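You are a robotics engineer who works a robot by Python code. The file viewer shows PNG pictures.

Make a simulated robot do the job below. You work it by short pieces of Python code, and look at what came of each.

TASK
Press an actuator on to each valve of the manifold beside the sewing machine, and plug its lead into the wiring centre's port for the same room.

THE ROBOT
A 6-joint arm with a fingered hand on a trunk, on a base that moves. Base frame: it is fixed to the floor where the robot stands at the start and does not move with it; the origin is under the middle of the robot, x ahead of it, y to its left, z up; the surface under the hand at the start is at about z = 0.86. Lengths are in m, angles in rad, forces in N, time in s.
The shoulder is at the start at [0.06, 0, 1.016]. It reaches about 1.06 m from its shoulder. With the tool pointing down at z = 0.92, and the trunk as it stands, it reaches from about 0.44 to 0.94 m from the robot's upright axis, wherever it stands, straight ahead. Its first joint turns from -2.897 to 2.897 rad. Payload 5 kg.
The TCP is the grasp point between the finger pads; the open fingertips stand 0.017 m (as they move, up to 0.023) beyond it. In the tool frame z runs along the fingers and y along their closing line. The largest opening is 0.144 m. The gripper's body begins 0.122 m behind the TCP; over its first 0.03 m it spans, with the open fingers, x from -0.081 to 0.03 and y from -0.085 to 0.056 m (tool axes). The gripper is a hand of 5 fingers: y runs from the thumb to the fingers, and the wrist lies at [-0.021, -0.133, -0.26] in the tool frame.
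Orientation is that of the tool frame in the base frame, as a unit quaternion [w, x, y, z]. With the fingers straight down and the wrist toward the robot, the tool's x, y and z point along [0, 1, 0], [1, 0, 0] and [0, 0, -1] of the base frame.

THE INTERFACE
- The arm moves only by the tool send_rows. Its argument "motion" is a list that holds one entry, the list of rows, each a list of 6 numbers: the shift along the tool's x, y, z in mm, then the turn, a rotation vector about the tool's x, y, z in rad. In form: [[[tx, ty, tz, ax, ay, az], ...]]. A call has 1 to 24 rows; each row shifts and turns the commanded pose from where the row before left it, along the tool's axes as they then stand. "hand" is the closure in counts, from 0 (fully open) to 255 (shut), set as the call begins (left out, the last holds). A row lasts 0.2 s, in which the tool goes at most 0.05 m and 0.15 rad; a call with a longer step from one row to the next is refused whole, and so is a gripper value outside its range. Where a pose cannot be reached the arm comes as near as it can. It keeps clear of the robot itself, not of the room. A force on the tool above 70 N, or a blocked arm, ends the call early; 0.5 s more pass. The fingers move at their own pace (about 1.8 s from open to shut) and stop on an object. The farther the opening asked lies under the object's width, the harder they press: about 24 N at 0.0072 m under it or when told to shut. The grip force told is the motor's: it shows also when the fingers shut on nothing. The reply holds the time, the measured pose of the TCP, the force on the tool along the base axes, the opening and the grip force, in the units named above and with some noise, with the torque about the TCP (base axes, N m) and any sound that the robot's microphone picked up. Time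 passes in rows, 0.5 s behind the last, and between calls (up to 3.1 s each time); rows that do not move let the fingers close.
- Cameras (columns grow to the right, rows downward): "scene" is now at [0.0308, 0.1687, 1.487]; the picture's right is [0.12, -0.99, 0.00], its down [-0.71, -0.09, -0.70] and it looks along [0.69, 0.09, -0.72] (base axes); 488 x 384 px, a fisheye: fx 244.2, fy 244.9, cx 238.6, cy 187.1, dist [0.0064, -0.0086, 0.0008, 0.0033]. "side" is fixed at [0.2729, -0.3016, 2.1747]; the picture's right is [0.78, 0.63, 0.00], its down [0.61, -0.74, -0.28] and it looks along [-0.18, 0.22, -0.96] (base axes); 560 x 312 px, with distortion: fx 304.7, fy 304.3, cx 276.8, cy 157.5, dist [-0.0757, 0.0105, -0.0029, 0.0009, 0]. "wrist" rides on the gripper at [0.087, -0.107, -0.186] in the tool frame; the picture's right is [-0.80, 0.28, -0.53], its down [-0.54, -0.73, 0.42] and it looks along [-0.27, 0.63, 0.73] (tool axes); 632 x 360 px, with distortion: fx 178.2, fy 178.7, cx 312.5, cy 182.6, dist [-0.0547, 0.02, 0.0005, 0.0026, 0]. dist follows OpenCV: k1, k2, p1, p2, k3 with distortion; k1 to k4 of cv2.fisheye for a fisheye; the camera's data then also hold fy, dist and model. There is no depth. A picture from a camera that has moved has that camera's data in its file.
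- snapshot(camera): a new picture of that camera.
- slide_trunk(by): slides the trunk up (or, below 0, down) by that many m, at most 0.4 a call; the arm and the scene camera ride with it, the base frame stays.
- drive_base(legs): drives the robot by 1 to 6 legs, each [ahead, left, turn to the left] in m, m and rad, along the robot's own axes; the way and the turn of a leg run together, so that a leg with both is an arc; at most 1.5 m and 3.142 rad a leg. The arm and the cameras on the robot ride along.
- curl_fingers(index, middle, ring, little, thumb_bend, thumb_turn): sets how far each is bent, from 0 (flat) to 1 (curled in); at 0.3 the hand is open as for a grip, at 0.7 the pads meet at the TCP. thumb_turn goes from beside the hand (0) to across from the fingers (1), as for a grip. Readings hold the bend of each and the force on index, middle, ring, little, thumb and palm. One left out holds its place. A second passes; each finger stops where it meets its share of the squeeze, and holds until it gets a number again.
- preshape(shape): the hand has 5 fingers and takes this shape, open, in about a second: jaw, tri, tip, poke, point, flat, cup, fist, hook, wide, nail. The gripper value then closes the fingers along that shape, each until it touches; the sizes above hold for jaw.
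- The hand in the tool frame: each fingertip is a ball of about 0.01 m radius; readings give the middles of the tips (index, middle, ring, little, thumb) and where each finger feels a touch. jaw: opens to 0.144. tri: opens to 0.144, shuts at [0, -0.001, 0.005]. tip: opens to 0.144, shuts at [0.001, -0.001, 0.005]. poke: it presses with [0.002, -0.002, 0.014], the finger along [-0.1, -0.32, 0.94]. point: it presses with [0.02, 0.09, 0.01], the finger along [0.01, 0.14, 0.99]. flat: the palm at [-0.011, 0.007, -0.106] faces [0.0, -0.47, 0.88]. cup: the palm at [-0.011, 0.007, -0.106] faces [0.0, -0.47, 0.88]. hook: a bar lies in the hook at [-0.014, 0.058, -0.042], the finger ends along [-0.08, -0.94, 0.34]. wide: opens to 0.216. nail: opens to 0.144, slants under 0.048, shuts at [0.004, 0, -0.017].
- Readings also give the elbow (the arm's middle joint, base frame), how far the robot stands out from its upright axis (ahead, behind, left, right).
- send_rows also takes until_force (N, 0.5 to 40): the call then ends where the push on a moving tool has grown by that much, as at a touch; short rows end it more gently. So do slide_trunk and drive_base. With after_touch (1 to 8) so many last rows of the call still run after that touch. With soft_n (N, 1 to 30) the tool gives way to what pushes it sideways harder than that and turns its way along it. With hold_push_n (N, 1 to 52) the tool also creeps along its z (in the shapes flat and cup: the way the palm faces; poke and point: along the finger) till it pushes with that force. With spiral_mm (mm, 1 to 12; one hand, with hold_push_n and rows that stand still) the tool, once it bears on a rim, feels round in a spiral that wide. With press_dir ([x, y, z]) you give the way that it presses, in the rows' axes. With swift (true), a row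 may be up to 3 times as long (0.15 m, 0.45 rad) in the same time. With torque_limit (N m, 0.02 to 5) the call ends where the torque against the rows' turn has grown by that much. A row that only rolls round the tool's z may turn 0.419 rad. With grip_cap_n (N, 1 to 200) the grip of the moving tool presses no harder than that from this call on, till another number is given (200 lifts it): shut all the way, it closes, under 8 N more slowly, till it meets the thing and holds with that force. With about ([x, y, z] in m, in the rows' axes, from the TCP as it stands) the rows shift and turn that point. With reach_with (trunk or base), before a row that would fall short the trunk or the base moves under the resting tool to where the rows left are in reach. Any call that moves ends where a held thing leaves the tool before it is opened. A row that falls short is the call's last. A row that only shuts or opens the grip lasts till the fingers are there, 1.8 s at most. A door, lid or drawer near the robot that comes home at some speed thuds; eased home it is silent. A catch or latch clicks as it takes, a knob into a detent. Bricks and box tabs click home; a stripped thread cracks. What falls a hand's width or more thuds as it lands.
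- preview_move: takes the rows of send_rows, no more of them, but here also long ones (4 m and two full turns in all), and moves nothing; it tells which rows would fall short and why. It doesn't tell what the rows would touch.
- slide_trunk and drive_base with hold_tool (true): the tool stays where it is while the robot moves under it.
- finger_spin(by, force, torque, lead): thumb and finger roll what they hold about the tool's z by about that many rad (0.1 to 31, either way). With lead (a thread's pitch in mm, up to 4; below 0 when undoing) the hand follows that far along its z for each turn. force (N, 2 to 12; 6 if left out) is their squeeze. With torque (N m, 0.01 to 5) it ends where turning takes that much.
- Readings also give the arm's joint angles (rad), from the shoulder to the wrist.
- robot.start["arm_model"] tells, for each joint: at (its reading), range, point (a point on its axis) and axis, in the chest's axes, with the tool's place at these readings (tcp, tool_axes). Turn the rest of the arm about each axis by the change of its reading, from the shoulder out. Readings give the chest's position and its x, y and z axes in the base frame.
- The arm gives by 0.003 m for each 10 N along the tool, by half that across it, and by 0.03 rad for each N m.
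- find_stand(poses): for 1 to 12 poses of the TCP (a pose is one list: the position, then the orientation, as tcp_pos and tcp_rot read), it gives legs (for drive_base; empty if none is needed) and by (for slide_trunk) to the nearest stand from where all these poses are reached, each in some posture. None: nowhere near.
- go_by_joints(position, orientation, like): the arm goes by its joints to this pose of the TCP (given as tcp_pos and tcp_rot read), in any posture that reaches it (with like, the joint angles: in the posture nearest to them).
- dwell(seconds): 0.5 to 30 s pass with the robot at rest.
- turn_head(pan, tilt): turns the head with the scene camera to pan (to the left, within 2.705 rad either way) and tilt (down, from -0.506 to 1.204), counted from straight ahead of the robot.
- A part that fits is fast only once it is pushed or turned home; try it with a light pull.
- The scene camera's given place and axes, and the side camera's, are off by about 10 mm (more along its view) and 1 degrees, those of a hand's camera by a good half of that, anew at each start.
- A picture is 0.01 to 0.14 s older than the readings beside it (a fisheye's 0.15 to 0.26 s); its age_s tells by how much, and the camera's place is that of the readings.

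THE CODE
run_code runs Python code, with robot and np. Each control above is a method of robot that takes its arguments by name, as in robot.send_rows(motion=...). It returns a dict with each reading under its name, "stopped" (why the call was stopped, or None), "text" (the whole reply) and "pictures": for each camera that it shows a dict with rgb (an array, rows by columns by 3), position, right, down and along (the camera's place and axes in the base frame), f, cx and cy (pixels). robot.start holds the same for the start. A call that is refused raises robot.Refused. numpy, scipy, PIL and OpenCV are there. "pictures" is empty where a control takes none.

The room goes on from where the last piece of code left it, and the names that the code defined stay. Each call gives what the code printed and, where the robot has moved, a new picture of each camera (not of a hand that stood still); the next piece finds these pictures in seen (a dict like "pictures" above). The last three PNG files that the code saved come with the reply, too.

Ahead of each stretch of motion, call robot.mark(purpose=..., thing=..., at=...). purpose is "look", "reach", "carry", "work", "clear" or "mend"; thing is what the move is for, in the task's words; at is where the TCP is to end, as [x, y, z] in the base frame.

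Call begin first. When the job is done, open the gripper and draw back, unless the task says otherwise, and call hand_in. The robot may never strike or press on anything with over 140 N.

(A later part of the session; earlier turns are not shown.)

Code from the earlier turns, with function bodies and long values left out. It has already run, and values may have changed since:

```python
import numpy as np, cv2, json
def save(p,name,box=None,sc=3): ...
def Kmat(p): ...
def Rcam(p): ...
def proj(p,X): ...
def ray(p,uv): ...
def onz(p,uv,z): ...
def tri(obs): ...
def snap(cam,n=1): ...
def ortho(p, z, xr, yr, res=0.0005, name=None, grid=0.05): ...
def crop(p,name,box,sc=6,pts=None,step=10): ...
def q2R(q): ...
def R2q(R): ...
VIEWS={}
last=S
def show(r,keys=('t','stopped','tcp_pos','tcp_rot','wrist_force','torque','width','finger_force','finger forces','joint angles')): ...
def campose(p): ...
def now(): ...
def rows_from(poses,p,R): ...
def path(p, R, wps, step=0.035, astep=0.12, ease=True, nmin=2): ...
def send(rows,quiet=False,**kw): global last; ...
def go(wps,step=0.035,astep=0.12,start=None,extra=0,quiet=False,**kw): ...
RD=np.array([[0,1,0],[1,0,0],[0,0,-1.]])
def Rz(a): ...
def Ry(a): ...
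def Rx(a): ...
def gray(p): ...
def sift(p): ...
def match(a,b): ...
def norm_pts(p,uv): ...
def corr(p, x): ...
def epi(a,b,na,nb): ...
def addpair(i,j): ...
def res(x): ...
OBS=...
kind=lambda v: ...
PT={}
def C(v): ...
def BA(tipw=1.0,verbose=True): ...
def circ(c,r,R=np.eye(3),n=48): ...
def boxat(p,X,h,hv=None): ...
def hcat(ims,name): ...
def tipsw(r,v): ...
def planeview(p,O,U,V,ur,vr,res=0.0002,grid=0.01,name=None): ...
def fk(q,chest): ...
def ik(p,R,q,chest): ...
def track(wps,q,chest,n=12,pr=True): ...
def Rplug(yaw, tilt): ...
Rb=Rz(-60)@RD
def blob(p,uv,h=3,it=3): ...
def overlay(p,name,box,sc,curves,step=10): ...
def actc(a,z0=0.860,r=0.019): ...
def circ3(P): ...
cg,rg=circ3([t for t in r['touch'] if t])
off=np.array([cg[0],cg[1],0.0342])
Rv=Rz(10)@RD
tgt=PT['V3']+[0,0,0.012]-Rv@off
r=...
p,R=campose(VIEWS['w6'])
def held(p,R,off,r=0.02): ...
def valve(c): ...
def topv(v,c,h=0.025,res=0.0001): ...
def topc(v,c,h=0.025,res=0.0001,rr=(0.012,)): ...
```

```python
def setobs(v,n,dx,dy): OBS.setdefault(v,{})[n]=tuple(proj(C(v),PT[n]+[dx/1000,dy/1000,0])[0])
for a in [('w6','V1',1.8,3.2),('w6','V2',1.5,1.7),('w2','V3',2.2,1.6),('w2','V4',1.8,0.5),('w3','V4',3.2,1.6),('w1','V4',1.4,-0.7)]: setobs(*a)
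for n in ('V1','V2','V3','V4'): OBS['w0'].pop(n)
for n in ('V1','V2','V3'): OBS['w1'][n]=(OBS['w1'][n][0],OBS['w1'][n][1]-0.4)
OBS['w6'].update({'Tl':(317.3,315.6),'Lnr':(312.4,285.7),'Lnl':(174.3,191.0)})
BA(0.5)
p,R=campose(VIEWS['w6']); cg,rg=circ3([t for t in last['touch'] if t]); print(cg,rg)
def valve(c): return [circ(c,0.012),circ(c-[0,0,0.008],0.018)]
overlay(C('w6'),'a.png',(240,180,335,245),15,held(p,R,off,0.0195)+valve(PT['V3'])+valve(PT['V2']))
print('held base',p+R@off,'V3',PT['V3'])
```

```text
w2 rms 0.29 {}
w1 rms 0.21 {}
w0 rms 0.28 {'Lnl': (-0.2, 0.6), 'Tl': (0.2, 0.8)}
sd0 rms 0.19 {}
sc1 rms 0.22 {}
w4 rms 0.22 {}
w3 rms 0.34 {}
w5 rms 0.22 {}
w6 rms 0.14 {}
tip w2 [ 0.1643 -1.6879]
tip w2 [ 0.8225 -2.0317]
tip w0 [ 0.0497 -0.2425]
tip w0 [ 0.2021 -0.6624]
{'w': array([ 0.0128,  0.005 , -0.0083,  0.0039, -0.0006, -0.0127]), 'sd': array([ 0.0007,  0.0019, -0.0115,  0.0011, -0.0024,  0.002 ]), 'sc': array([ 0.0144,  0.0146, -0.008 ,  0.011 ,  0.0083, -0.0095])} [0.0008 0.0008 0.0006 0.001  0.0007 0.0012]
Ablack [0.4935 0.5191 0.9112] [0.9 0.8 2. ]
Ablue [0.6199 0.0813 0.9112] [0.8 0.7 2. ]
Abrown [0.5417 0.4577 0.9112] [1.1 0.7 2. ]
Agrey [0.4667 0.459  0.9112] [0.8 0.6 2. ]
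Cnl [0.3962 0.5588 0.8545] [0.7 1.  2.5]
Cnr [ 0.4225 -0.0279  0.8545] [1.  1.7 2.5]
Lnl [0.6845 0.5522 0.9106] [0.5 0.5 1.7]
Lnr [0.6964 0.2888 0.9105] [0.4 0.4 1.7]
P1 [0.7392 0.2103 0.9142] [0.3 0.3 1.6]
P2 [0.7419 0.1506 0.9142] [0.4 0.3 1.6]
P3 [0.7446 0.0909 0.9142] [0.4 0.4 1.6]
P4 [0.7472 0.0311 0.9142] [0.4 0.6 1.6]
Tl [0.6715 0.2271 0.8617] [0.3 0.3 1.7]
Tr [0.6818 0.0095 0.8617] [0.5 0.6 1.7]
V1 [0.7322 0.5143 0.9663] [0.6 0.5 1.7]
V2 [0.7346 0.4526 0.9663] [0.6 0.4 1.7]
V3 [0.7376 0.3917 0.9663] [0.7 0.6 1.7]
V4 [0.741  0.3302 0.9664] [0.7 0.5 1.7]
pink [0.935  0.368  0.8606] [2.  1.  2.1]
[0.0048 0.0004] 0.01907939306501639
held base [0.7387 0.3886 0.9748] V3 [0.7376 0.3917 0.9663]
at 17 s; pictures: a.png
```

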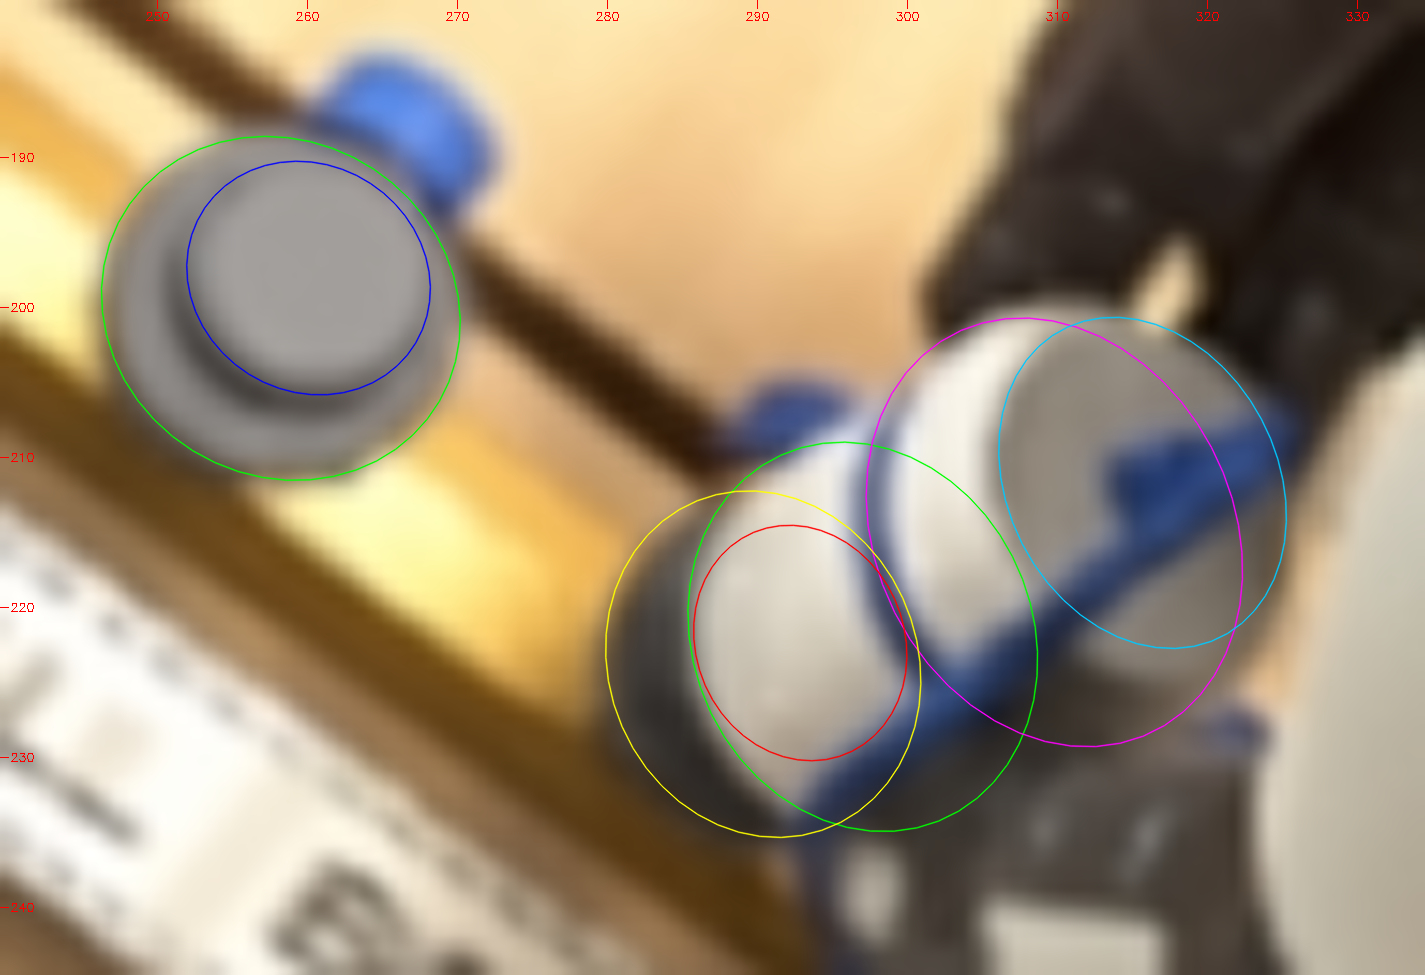

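```python
robot.mark(purpose='work',thing='press the actuator on to the BATH valve',at=[0.7378,0.3886,0.992])
p,R=now(); d=np.array([-0.0012,0.0033,0])
r=go([(p+d+[0,0,-0.004],R),(p+d+[0,0,-0.02],R)],step=0.004,until_force=6)
VIEWS['w7']=snap('wrist',4); p,R=campose(VIEWS['w7']); print(p,'held base',p+R@off); print(r['text'])
overlay(C('w7'),'a.png',(240,170,335,245),15,held(p,R,off,0.0195)+valve(PT['V3'])+valve(PT['V2']))
```

```text
t : 18.5
stopped : stopped in row 7: the force on the tool changed by as much as was asked; the commanded pose now lies on the row's line, as far along as the tool got
tcp_pos : [0.7374, 0.3892, 0.9948]
tcp_rot : [-0.001, 0.644, 0.765, -0.002]
wrist_force : [-2.6, 1.4, -1.3]
torque : [0.02, 0.01, 0.06]
width : 0.0276
finger_force : 23.2
finger forces : [12.1, 11.4, 0.0, 0.0, 23.7, 0.0]
joint angles : [-0.559, 0.618, 0.0, 1.107, -0.569, 0.974, 0.269]
  + touch : [[0.0086, 0.0194, 0.0047], [-0.0087, 0.0161, 0.0054], None, None, [0.0015, -0.0186, 0.0045]]
  + joints allow a turn about the tool's z of : [0.873, -1.222]
  + heard : snap
  + stopped in row 7 : the force on the tool changed by as much as was asked; the commanded pose now lies on the row's line, as far along as the tool got
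[0.7373 0.3896 0.9957] held base [0.737  0.393  0.9615]
t: 18.5
tcp_pos: [0.7374, 0.3892, 0.9948]
tcp_rot: [-0.001, 0.644, 0.765, -0.002]
wrist_force: [-2.6, 1.4, -1.3]
torque: [0.02, 0.01, 0.06]
width: 0.0276
finger_force: 23.2
shape: tri
bend: [0.62, 0.64, 1.0, 1.0, 0.62, 1.0]
finger forces: [12.1, 11.4, 0.0, 0.0, 23.7, 0.0]
fingertips: [[0.0121, 0.0251, 0.0047], [-0.0122, 0.0214, 0.0048], [-0.0358, -0.007, -0.0929], [-0.0522, -0.008, -0.1004], [0.0004, -0.027, 0.0041]]
touch: [[0.0086, 0.0194, 0.0047], [-0.0087, 0.0161, 0.0054], -, -, [0.0015, -0.0186, 0.0045]]
joint angles: [-0.559, 0.618, 0.0, 1.107, -0.569, 0.974, 0.269]
elbow: [0.259, 0.1257, 1.2786]
joints allow a turn about the tool's z of: [0.873, -1.222]
trunk travel left (down, up): [-0.425, 0.165]
robot x, y, heading: [-0.003, -0.0016, 0.001]
stands out: [0.818, 0.319, 0.472, 0.319]
chest position: [0.0008, 0.0009, 1.0162]
chest axes: [[1.0, 0.0, -0.0012], [0.0, 1.0, -0.0016], [0.0012, 0.0016, 1.0]]
head pan, tilt: [0.124, 0.799]
heard: snap
stopped in row 7: the force on the tool changed by as much as was asked; the commanded pose now lies on the row's line, as far along as the tool got
at 18 s; pictures: scene, wrist, side, a.png
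```

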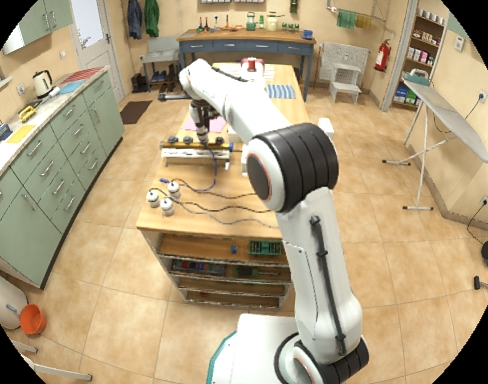

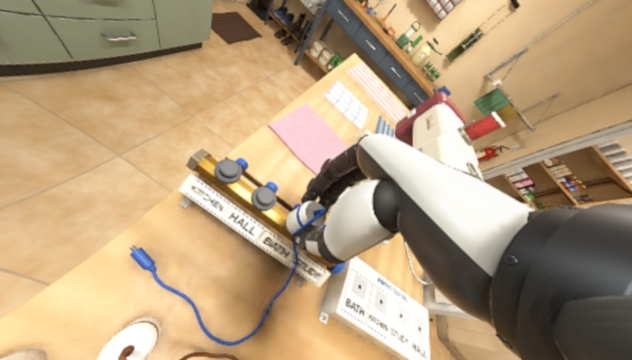

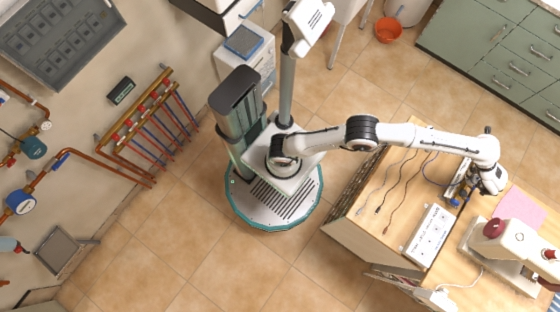

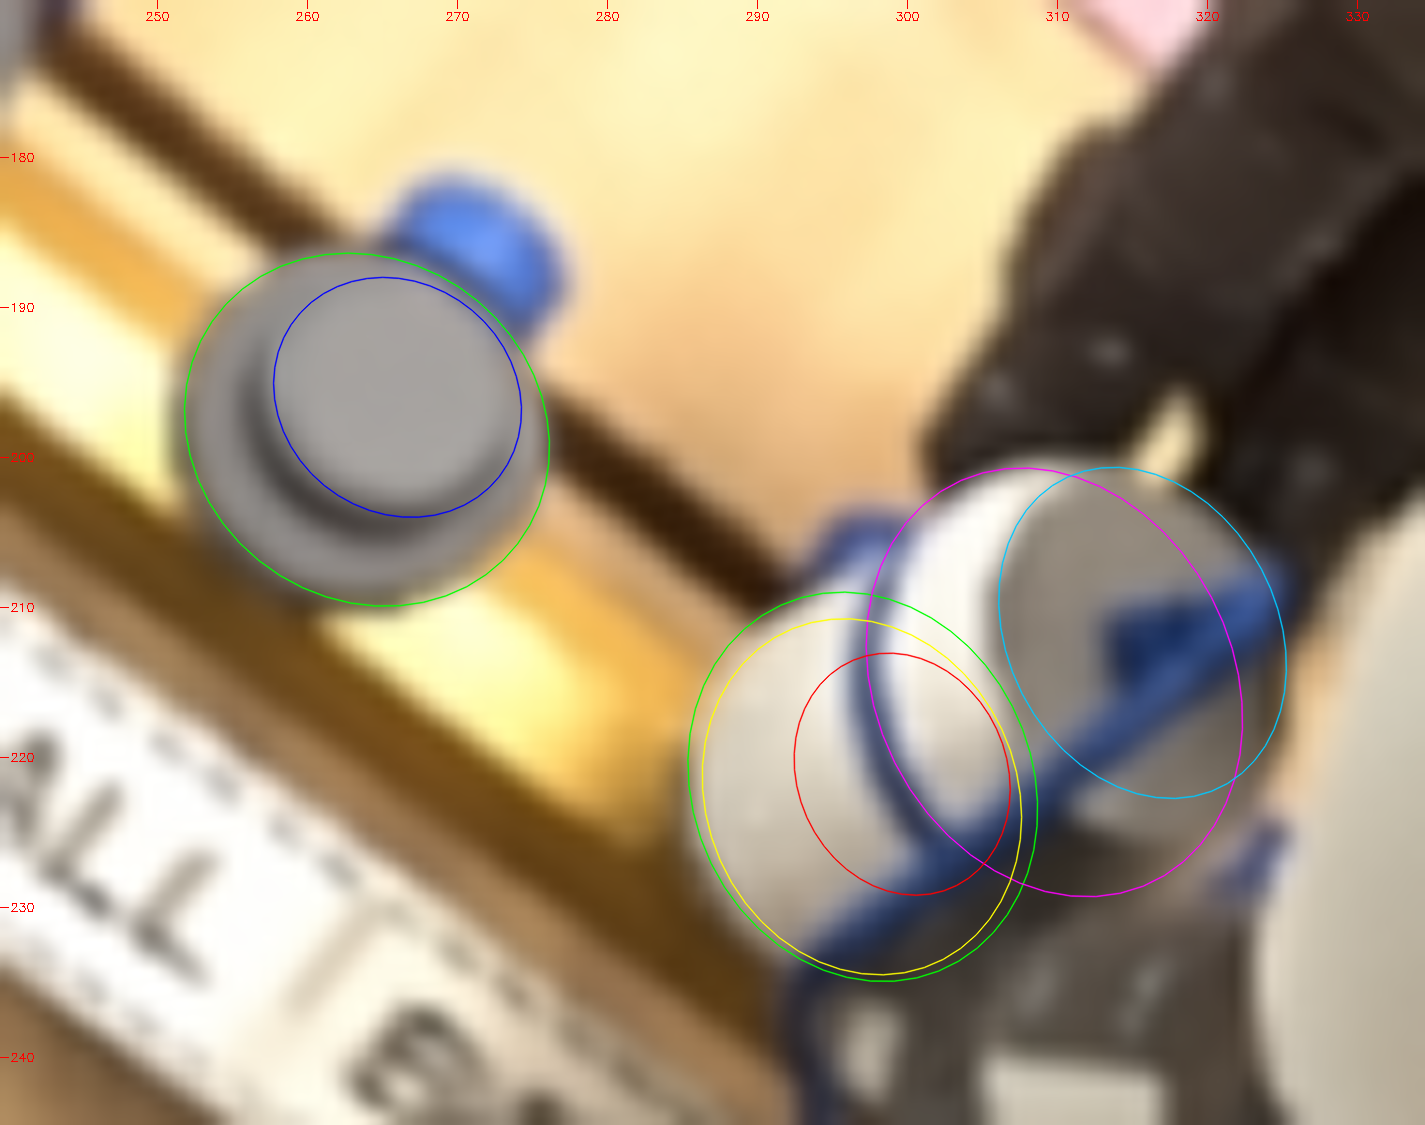

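```python
z0=now()[0][2]
r=send([[0,0,1.5,0,0,0]]*5,until_force=12); z1=now()[0][2]; print('sank',(z0-z1)*1000)
```

```text
t : 19.7
stopped : None
tcp_pos : [0.7377, 0.3891, 0.9943]
tcp_rot : [-0.001, 0.643, 0.766, 0.0]
wrist_force : [-4.9, 1.4, 10.2]
torque : [0.0, 0.1, 0.06]
width : 0.0279
finger_force : 24.2
finger forces : [12.0, 11.3, 0.0, 0.0, 26.6, 0.1]
joint angles : [-0.559, 0.62, 0.0, 1.108, -0.565, 0.963, 0.271]
  + touch : [[0.0109, 0.0184, 0.0048], [-0.0082, 0.0152, 0.0047], None, None, [0.0006, -0.019, 0.0036]]
  + joints allow a turn about the tool's z of : [0.873, -1.222]
sank -0.4712664534077815
at 20 s; pictures: scene, wrist, side
```

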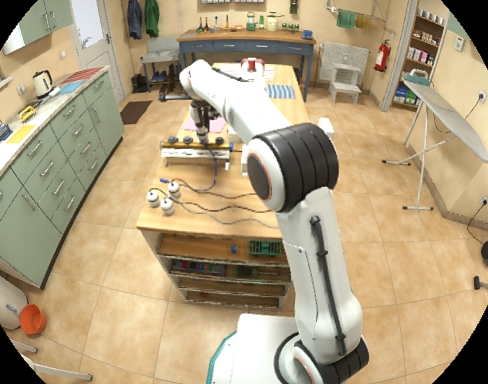

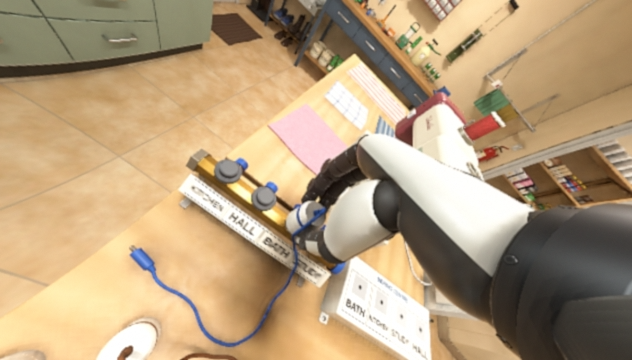

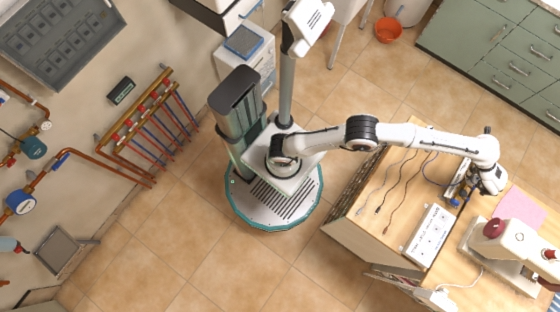

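```python
r=send([[0,0,-5,0,0,0],[0,0,-3,0,0,0],[0,0,-1.5,0,0,0],[0.]*6,[0.]*6]); print(now()[0])
```

```text
t : 20.8
stopped : None
tcp_pos : [0.7377, 0.3891, 0.9949]
tcp_rot : [-0.002, 0.644, 0.765, -0.001]
wrist_force : [-3.5, 1.8, -3.8]
torque : [0.02, 0.01, 0.04]
width : 0.0276
finger_force : 24.1
finger forces : [11.6, 10.8, 0.1, 0.0, 23.9, 0.0]
joint angles : [-0.559, 0.621, 0.0, 1.101, -0.567, 0.977, 0.264]
  + mean force : [-3.94, 1.86, -2.67]
  + touch : [[0.0096, 0.0184, 0.0048], [-0.0082, 0.0149, 0.0054], None, None, [0.0013, -0.0192, 0.0034]]
  + joints allow a turn about the tool's z of : [0.873, -1.222]
[0.7378 0.3906 0.9963]
at 21 s; pictures: scene, wrist, side
```

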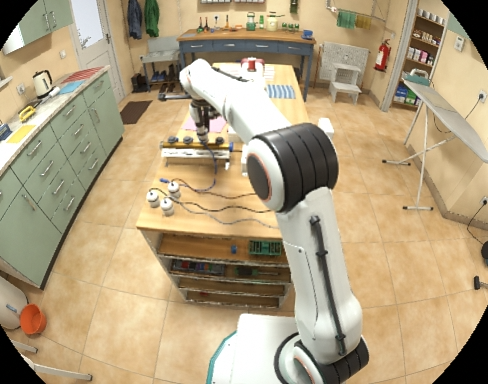

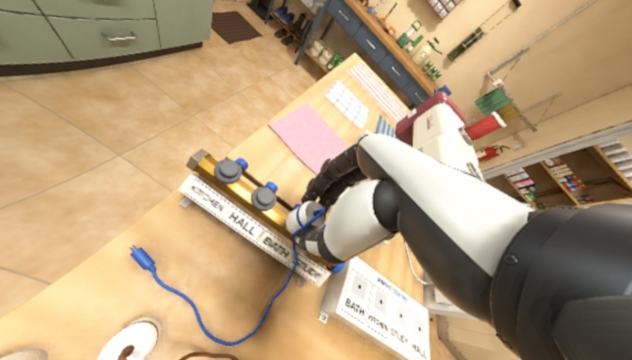

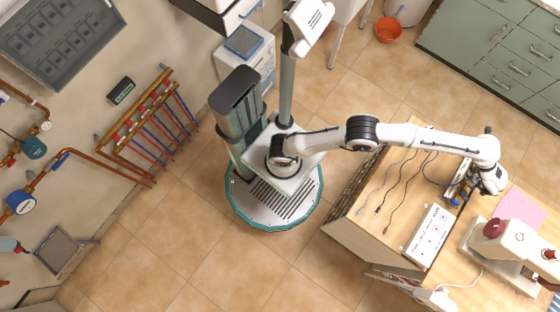

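```python
robot.mark(purpose='clear',thing='actuator on the BATH valve',at=[0.735,0.39,1.07])
p,R=now()
rows=[[0,0,1.5,0,0,0],[0.]*6]+path(p,R,[(p+[0,0,0.03],R),(p+[-0.002,0.001,0.072],R)],0.03)
r=send(rows,hand=146,quiet=True); print(r['stopped'],r['wrist_force'],r.get('heard'))
VIEWS['w8']=snap('wrist',4)
Ra=Rz(40)@RD; A=PT['Abrown'].copy()
robot.mark(purpose='reach',thing='actuator with the brown lead',at=[float(A[0]),float(A[1]),0.894])
r=go([((0.63,0.43,1.06),Rz(25)@RD),((A[0]+0.008,A[1]-0.002,0.995),Ra),((A[0],A[1],0.955),Ra)])
VIEWS['w9']=snap('wrist',4); print(campose(VIEWS['w9']))
def actc(a,z0=0.860,r=0.0195): return [circ([a[0],a[1],z0],r),circ([a[0],a[1],z0+0.037],r),circ([a[0],a[1],z0+0.051],0.0145)]
overlay(C('w9'),'a.png',(190,130,350,340),6,actc(A)+actc(PT['Ablack'])+actc(PT['Agrey'])+tipsw(r,VIEWS['w9']))
overlay(C('w8'),'b.png',(200,150,350,300),7,actc(PT['V3'],0.9605)+valve(PT['V2'])+valve(PT['V4'])+valve(PT['V1']))
```

```text
None [-0.4, -0.4, 0.4] None
t : 24.7
stopped : None
tcp_pos : [0.5438, 0.4562, 0.9541]
tcp_rot : [0.001, 0.423, 0.906, 0.0]
wrist_force : [0.1, 0.6, -0.5]
torque : [0.03, -0.03, 0.01]
width : 0.0628
finger_force : 0.0
finger forces : [0.1, 0.0, 0.0, 0.0, 0.0, 0.1]
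joint angles : [-0.731, 0.286, 0.0, 1.7, -0.19, 0.588, -0.091]
  + joints allow a turn about the tool's z of : [2.094, 0.0]
(array([0.5416, 0.4568, 0.9557]), array([[-0.6428,  0.766 ,  0.0019],
       [ 0.766 ,  0.6428, -0.0001],
       [-0.0013,  0.0014, -1.    ]]))
at 25 s; pictures: scene, wrist, side, a.png, b.png
```

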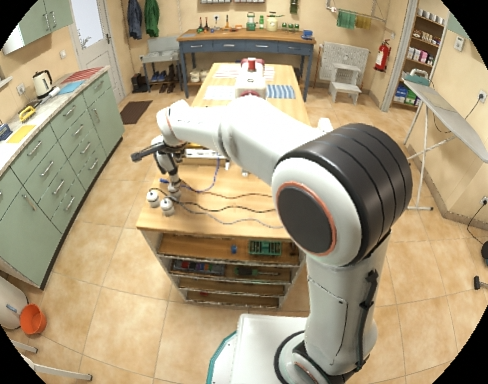

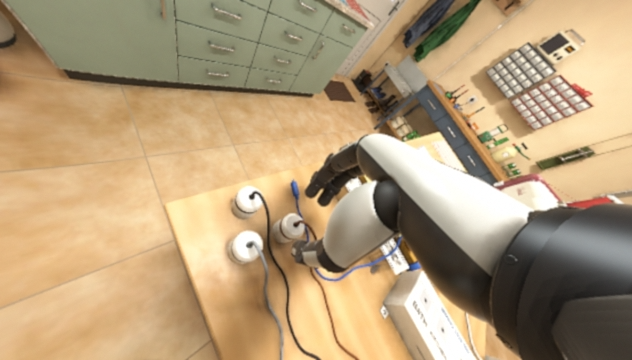

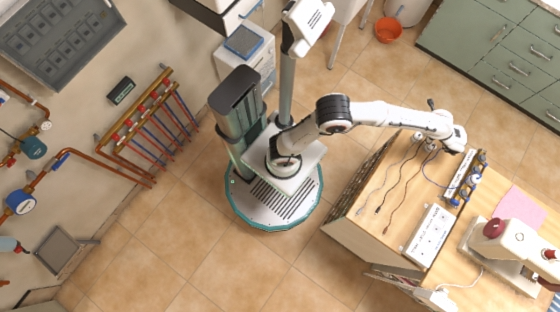

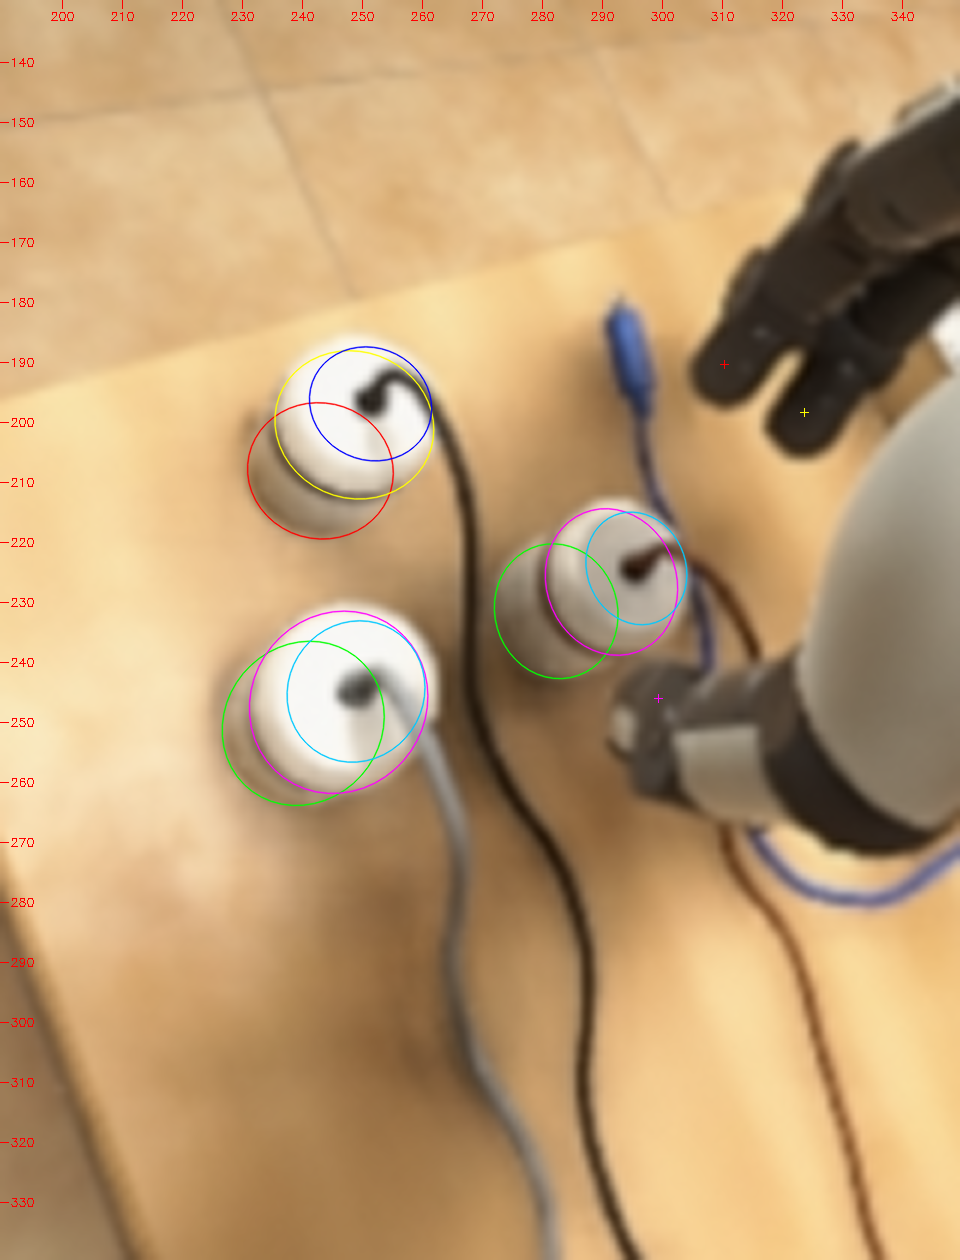

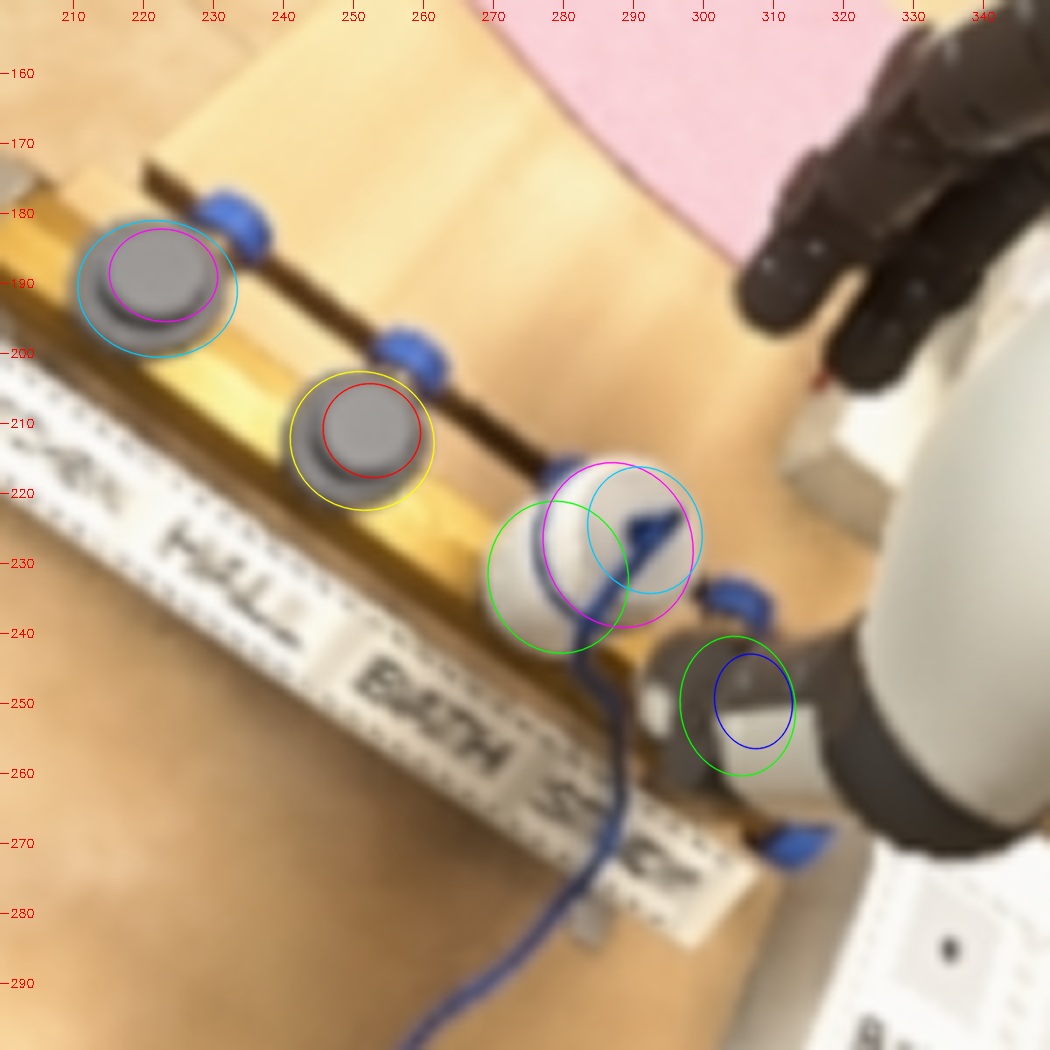

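```python
t=np.array([A[0],A[1],0.894])-Ra@np.array([0.001,0.0005,0])
r=go([(t+[0,0,0.025],Ra)],step=0.02,quiet=True,hand=150)
r=go([(t,Ra)],step=0.005,until_force=8); print(now())
if not r['stopped']:
    r=send([[0.]*6]*4,hand=255); print(r['fingertips'],r['bend'])
VIEWS['w10']=snap('wrist',4); p,R=campose(VIEWS['w10']); print(p)
overlay(C('w10'),'a.png',(260,170,350,260),11,actc(A)+tipsw(r,VIEWS['w10']))
```

```text
t : 27.3
stopped : None
tcp_pos : [0.5446, 0.456, 0.8931]
tcp_rot : [0.0, 0.423, 0.906, 0.0]
wrist_force : [0.5, 0.1, -0.4]
torque : [-0.01, 0.0, 0.02]
width : 0.0588
finger_force : 0.0
finger forces : [0.0, 0.0, 0.1, 0.1, 0.0, 0.0]
joint angles : [-0.728, 0.351, 0.0, 1.77, -0.159, 0.433, -0.04]
  + joints allow a turn about the tool's z of : [0.0, 0.0]
(array([0.5425, 0.4556, 0.8933]), array([[-0.6413,  0.7673,  0.0014],
       [ 0.7673,  0.6413,  0.0004],
       [-0.0006,  0.0013, -1.    ]]))
t : 29.6
stopped : None
tcp_pos : [0.5445, 0.4557, 0.8935]
tcp_rot : [0.0, 0.423, 0.906, 0.001]
wrist_force : [-0.3, 0.7, 0.1]
torque : [-0.02, -0.01, 0.04]
width : 0.031
finger_force : 17.1
finger forces : [7.7, 5.5, 0.0, 0.0, 13.9, 0.0]
joint angles : [-0.728, 0.351, 0.0, 1.77, -0.159, 0.433, -0.04]
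  + mean force : [0.18, 0.02, -0.02]
  + touch : [[0.0104, 0.0173, 0.0047], [-0.0083, 0.0137, 0.0054], None, None, [0.0, -0.0204, 0.0036]]
  + joints allow a turn about the tool's z of : [0.0, 0.0]
[[0.0125, 0.0237, 0.0048], [-0.0133, 0.0208, 0.0052], [-0.0353, -0.009, -0.0873], [-0.0511, -0.0089, -0.0954], [-0.0004, -0.0276, 0.0044]] [0.62, 0.65, 0.99, 1.0, 0.6, 1.0]
[0.5424 0.4554 0.8936]
at 30 s; pictures: scene, wrist, side, a.png
```

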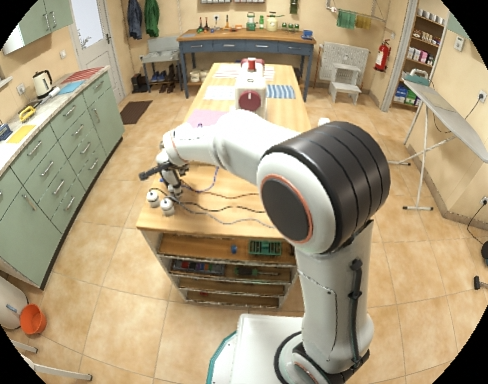

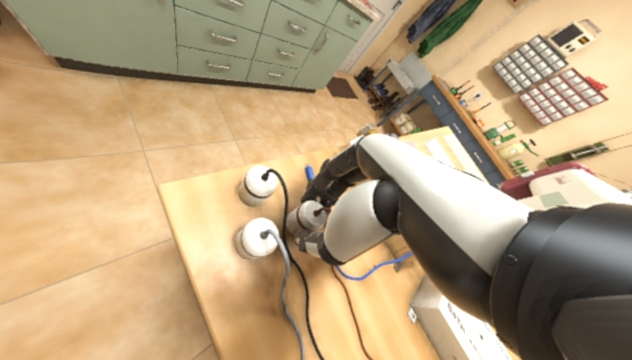

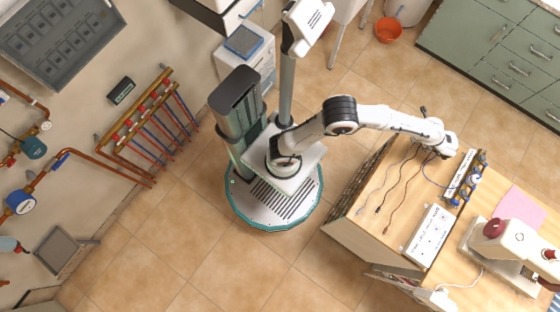

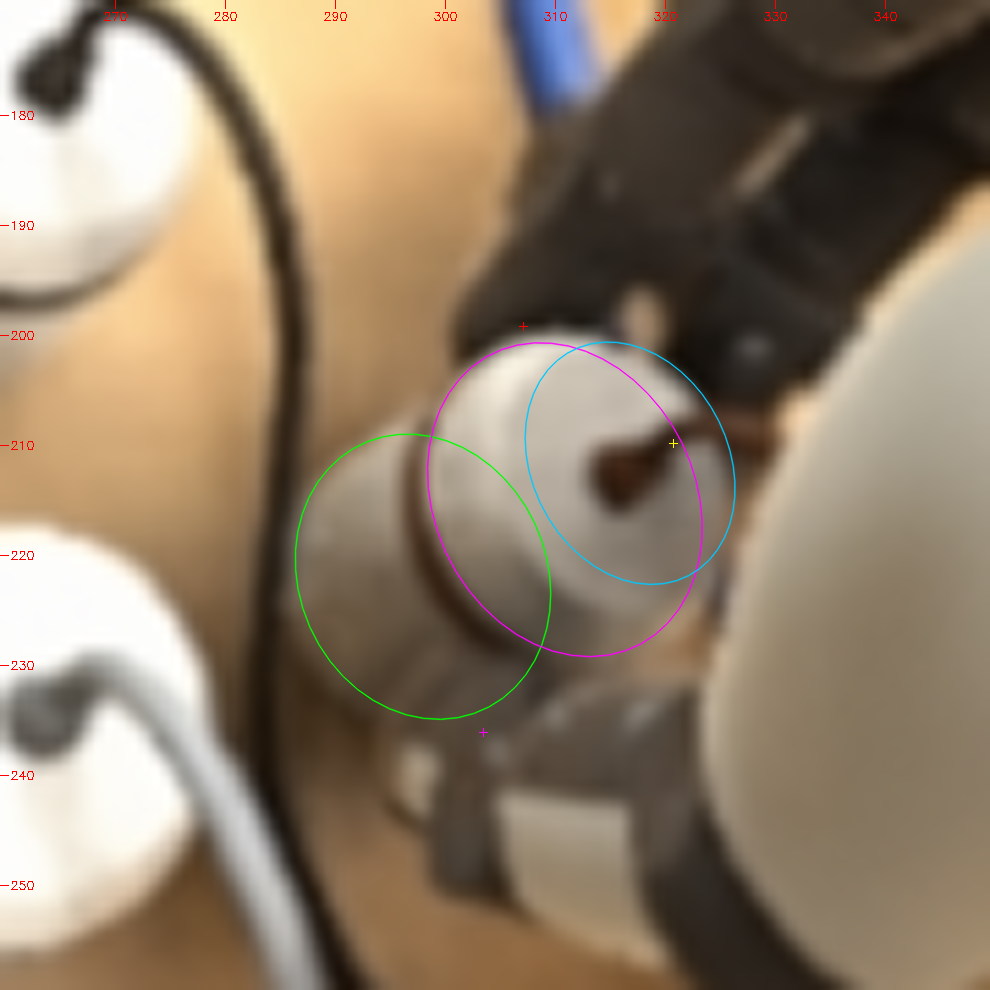

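```python
off=np.array([0.0040,-0.0008,0.0336]); Rv=Rz(5)@RD
tgt=PT['V4']+[0,0,0.009]-Rv@off
robot.mark(purpose='carry',thing='actuator with the brown lead to the STUDY valve',at=[float(a) for a in tgt-[0,0,0.014]])
r=go([((0.543,0.454,0.945),Ra),((0.58,0.385,1.015),Rz(28)@RD),((0.675,0.315,1.035),Rz(12)@RD),(tgt+[-0.006,-0.002,0.012],Rv),(tgt,Rv)],step=0.035)
VIEWS['w11']=snap('wrist',4); p,R=campose(VIEWS['w11']); print(p,R,tgt); print(circ3([t for t in r['touch'] if t]))
def held(p,R,off,r=0.0195): return [circ(p+R@off,r,R),circ(p+R@(off-[0,0,0.036]),r,R),circ(p+R@(off-[0,0,0.051]),0.0145,R)]
overlay(C('w11'),'a.png',(240,165,335,245),14,held(p,R,off)+valve(PT['V4'])+actc(PT['V3'],0.9605))
print('held base',p+R@off,PT['V4'])
for n in ('P1','P2','P3'): g=proj(C('w11'),PT[n])[0]; print(g,blob(VIEWS['w11'],g,4))
```

```text
t : 32.6
stopped : None
tcp_pos : [0.7459, 0.3275, 1.006]
tcp_rot : [-0.001, 0.674, 0.739, -0.002]
wrist_force : [0.3, 0.5, 0.0]
torque : [-0.01, -0.04, 0.0]
width : 0.028
finger_force : 23.6
finger forces : [13.1, 10.9, 0.0, 0.0, 21.9, 0.1]
joint angles : [-0.487, 0.541, 0.0, 1.199, -0.574, 0.962, 0.286]
  + touch : [[0.01, 0.0183, 0.006], [-0.0065, 0.0163, 0.0046], None, None, [-0.0005, -0.0199, 0.0041]]
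  + joints allow a turn about the tool's z of : [0.873, -1.396]
[0.7452 0.329  1.0083] [[-0.0915  0.9958 -0.0031]
 [ 0.9958  0.0915 -0.0015]
 [-0.0013 -0.0032 -1.    ]] [0.7421 0.3263 1.009 ]
(array([ 0.0039, -0.0006]), np.float64(0.019827262144261705))
held base [0.744  0.3328 0.9747] [0.741  0.3302 0.9664]
[332.8002 267.9473] (333.26, 262.02)
[355.815  281.2857] (355.44, 280.69)
[376.7147 293.324 ] (376.4, 292.83)
at 33 s; pictures: scene, wrist, side, a.png
```

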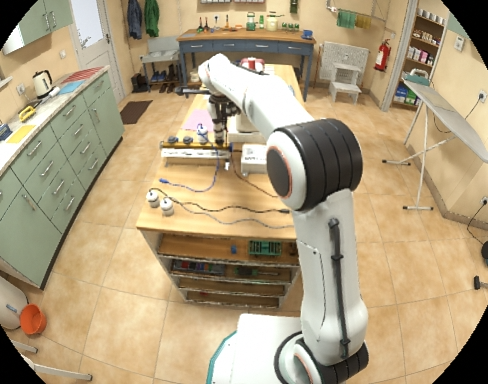

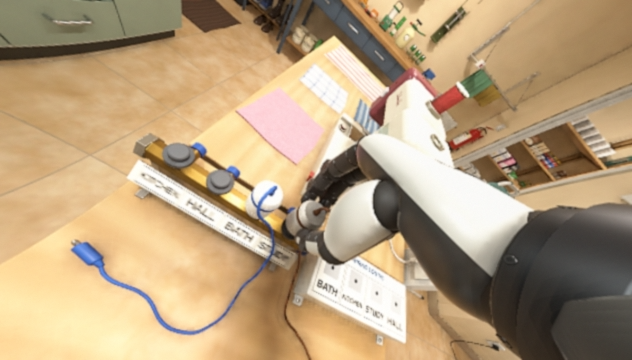

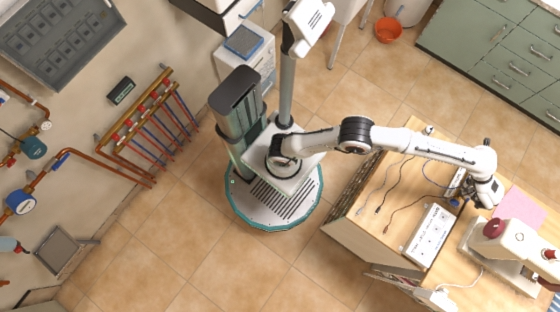

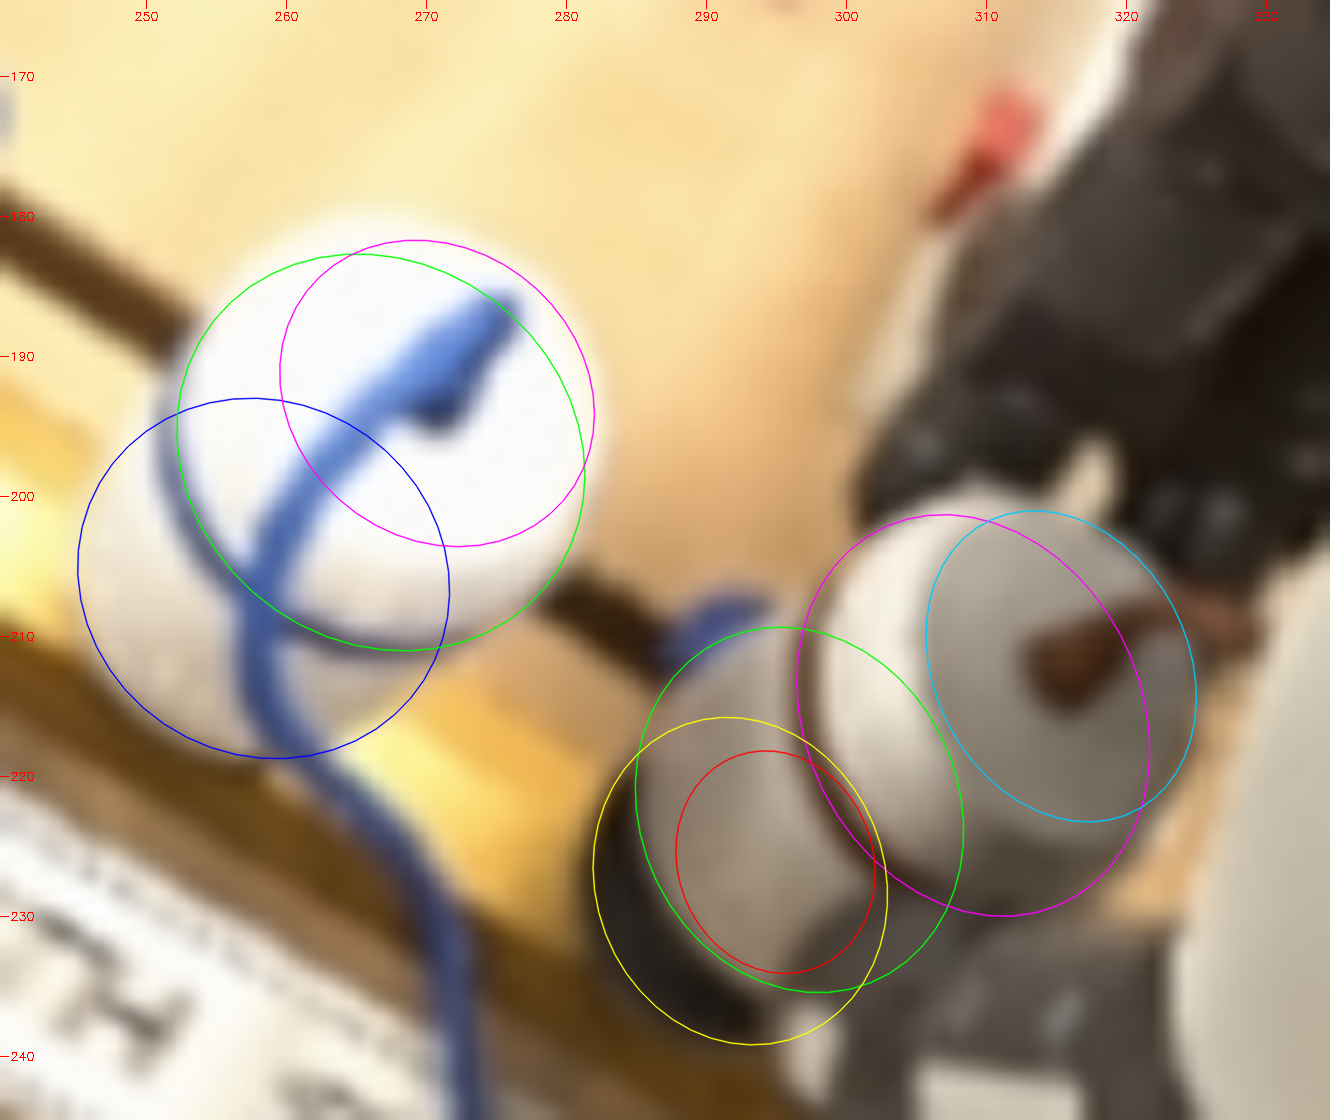

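```python
robot.mark(purpose='work',thing='press the actuator on to the STUDY valve',at=[0.742,0.327,0.994])
p,R=now(); d=np.array([-0.003,-0.002,0])
r=go([(p+d+[0,0,-0.004],R),(p+d+[0,0,-0.026],R)],step=0.004,until_force=14)
VIEWS['w12']=snap('wrist',4); p,R=campose(VIEWS['w12']); print(p,'held base',p+R@off)
overlay(C('w12'),'a.png',(240,165,335,245),14,held(p,R,off)+valve(PT['V4'])+actc(PT['V3'],0.9605))
```

```text
t : 34.7
stopped : stopped in row 8: the force on the tool changed by as much as was asked; the commanded pose now lies on the row's line, as far along as the tool got
tcp_pos : [0.7417, 0.3264, 0.9944]
tcp_rot : [0.0, 0.673, 0.739, -0.002]
wrist_force : [-2.4, 2.4, 0.7]
torque : [0.01, -0.01, 0.06]
width : 0.0297
finger_force : 23.9
finger forces : [14.3, 7.1, 0.1, 0.0, 22.6, 0.0]
joint angles : [-0.487, 0.532, 0.0, 1.244, -0.571, 0.916, 0.314]
  + touch : [[0.011, 0.0176, 0.0049], [-0.0081, 0.014, 0.0043], None, None, [0.0012, -0.0197, 0.0037]]
  + joints allow a turn about the tool's z of : [1.047, -1.396]
  + heard : snap
  + stopped in row 8 : the force on the tool changed by as much as was asked; the commanded pose now lies on the row's line, as far along as the tool got
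[0.7412 0.3272 0.9956] held base [0.7399 0.3311 0.962 ]
at 35 s; pictures: scene, wrist, side, a.png
```

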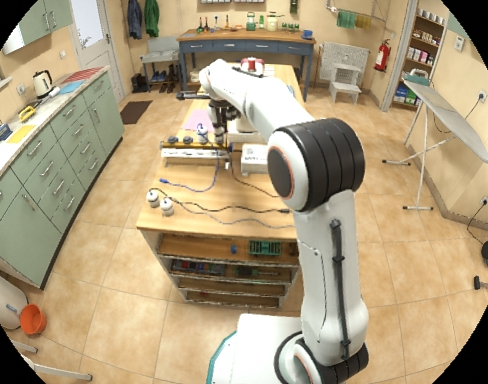

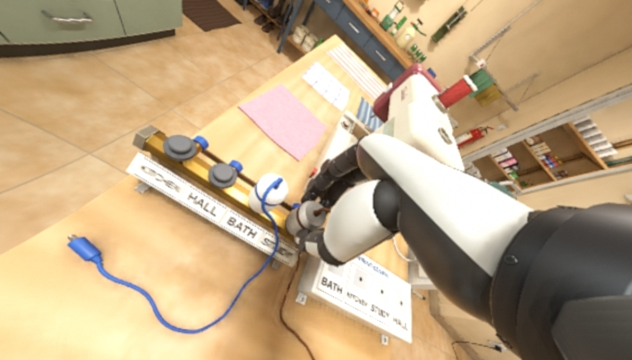

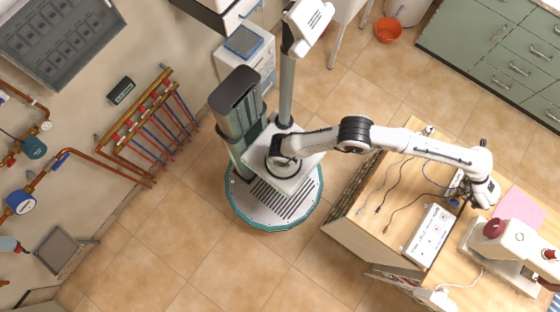

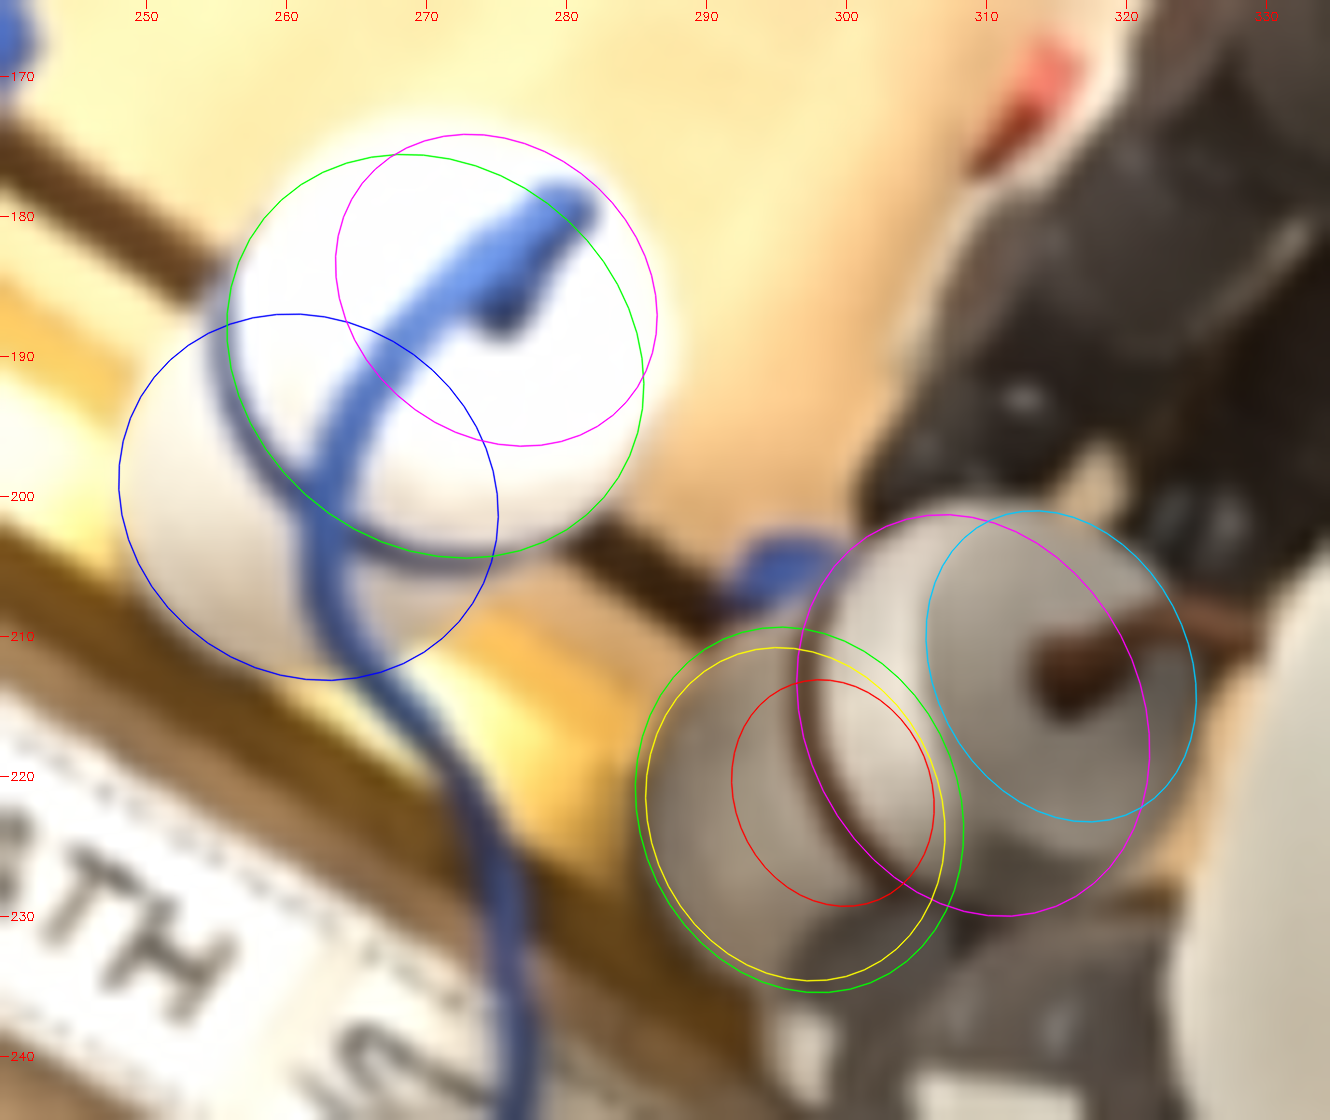

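```python
r=send([[0,0,-2,0,0,0],[0,0,-1.5,0,0,0],[0.]*6,[0.]*6]); print(now()[0])
ims=[ortho(C(v),0.866,(0.565,0.62),(0.485,0.555),0.00015,None,0.01) for v in ('w6','w9','w11')]
hcat(ims,'a.png')
ims=[ortho(C(v),0.866,(0.565,0.62),(0.485,0.555),0.00015,None,0.01) for v in ('w1','w8','w12')]
hcat(ims,'b.png')
crop(VIEWS['w12'],'c.png',(55,220,125,285),14)
```

```text
t : 35.6
stopped : None
tcp_pos : [0.7415, 0.3263, 0.9947]
tcp_rot : [0.0, 0.673, 0.74, -0.002]
wrist_force : [0.1, 3.2, -3.8]
torque : [0.07, -0.07, 0.07]
width : 0.0289
finger_force : 24.3
finger forces : [14.4, 7.2, 0.0, 0.0, 21.0, 0.0]
joint angles : [-0.487, 0.529, 0.0, 1.246, -0.571, 0.916, 0.314]
  + mean force : [-0.24, 3.74, -3.29]
  + touch : [[0.0101, 0.0176, 0.0051], [-0.0082, 0.0136, 0.0048], None, None, [0.0013, -0.0198, 0.0041]]
  + joints allow a turn about the tool's z of : [1.047, -1.396]
[0.741  0.3272 0.9959]
at 36 s; pictures: scene, wrist, side, a.png, b.png, c.png
```

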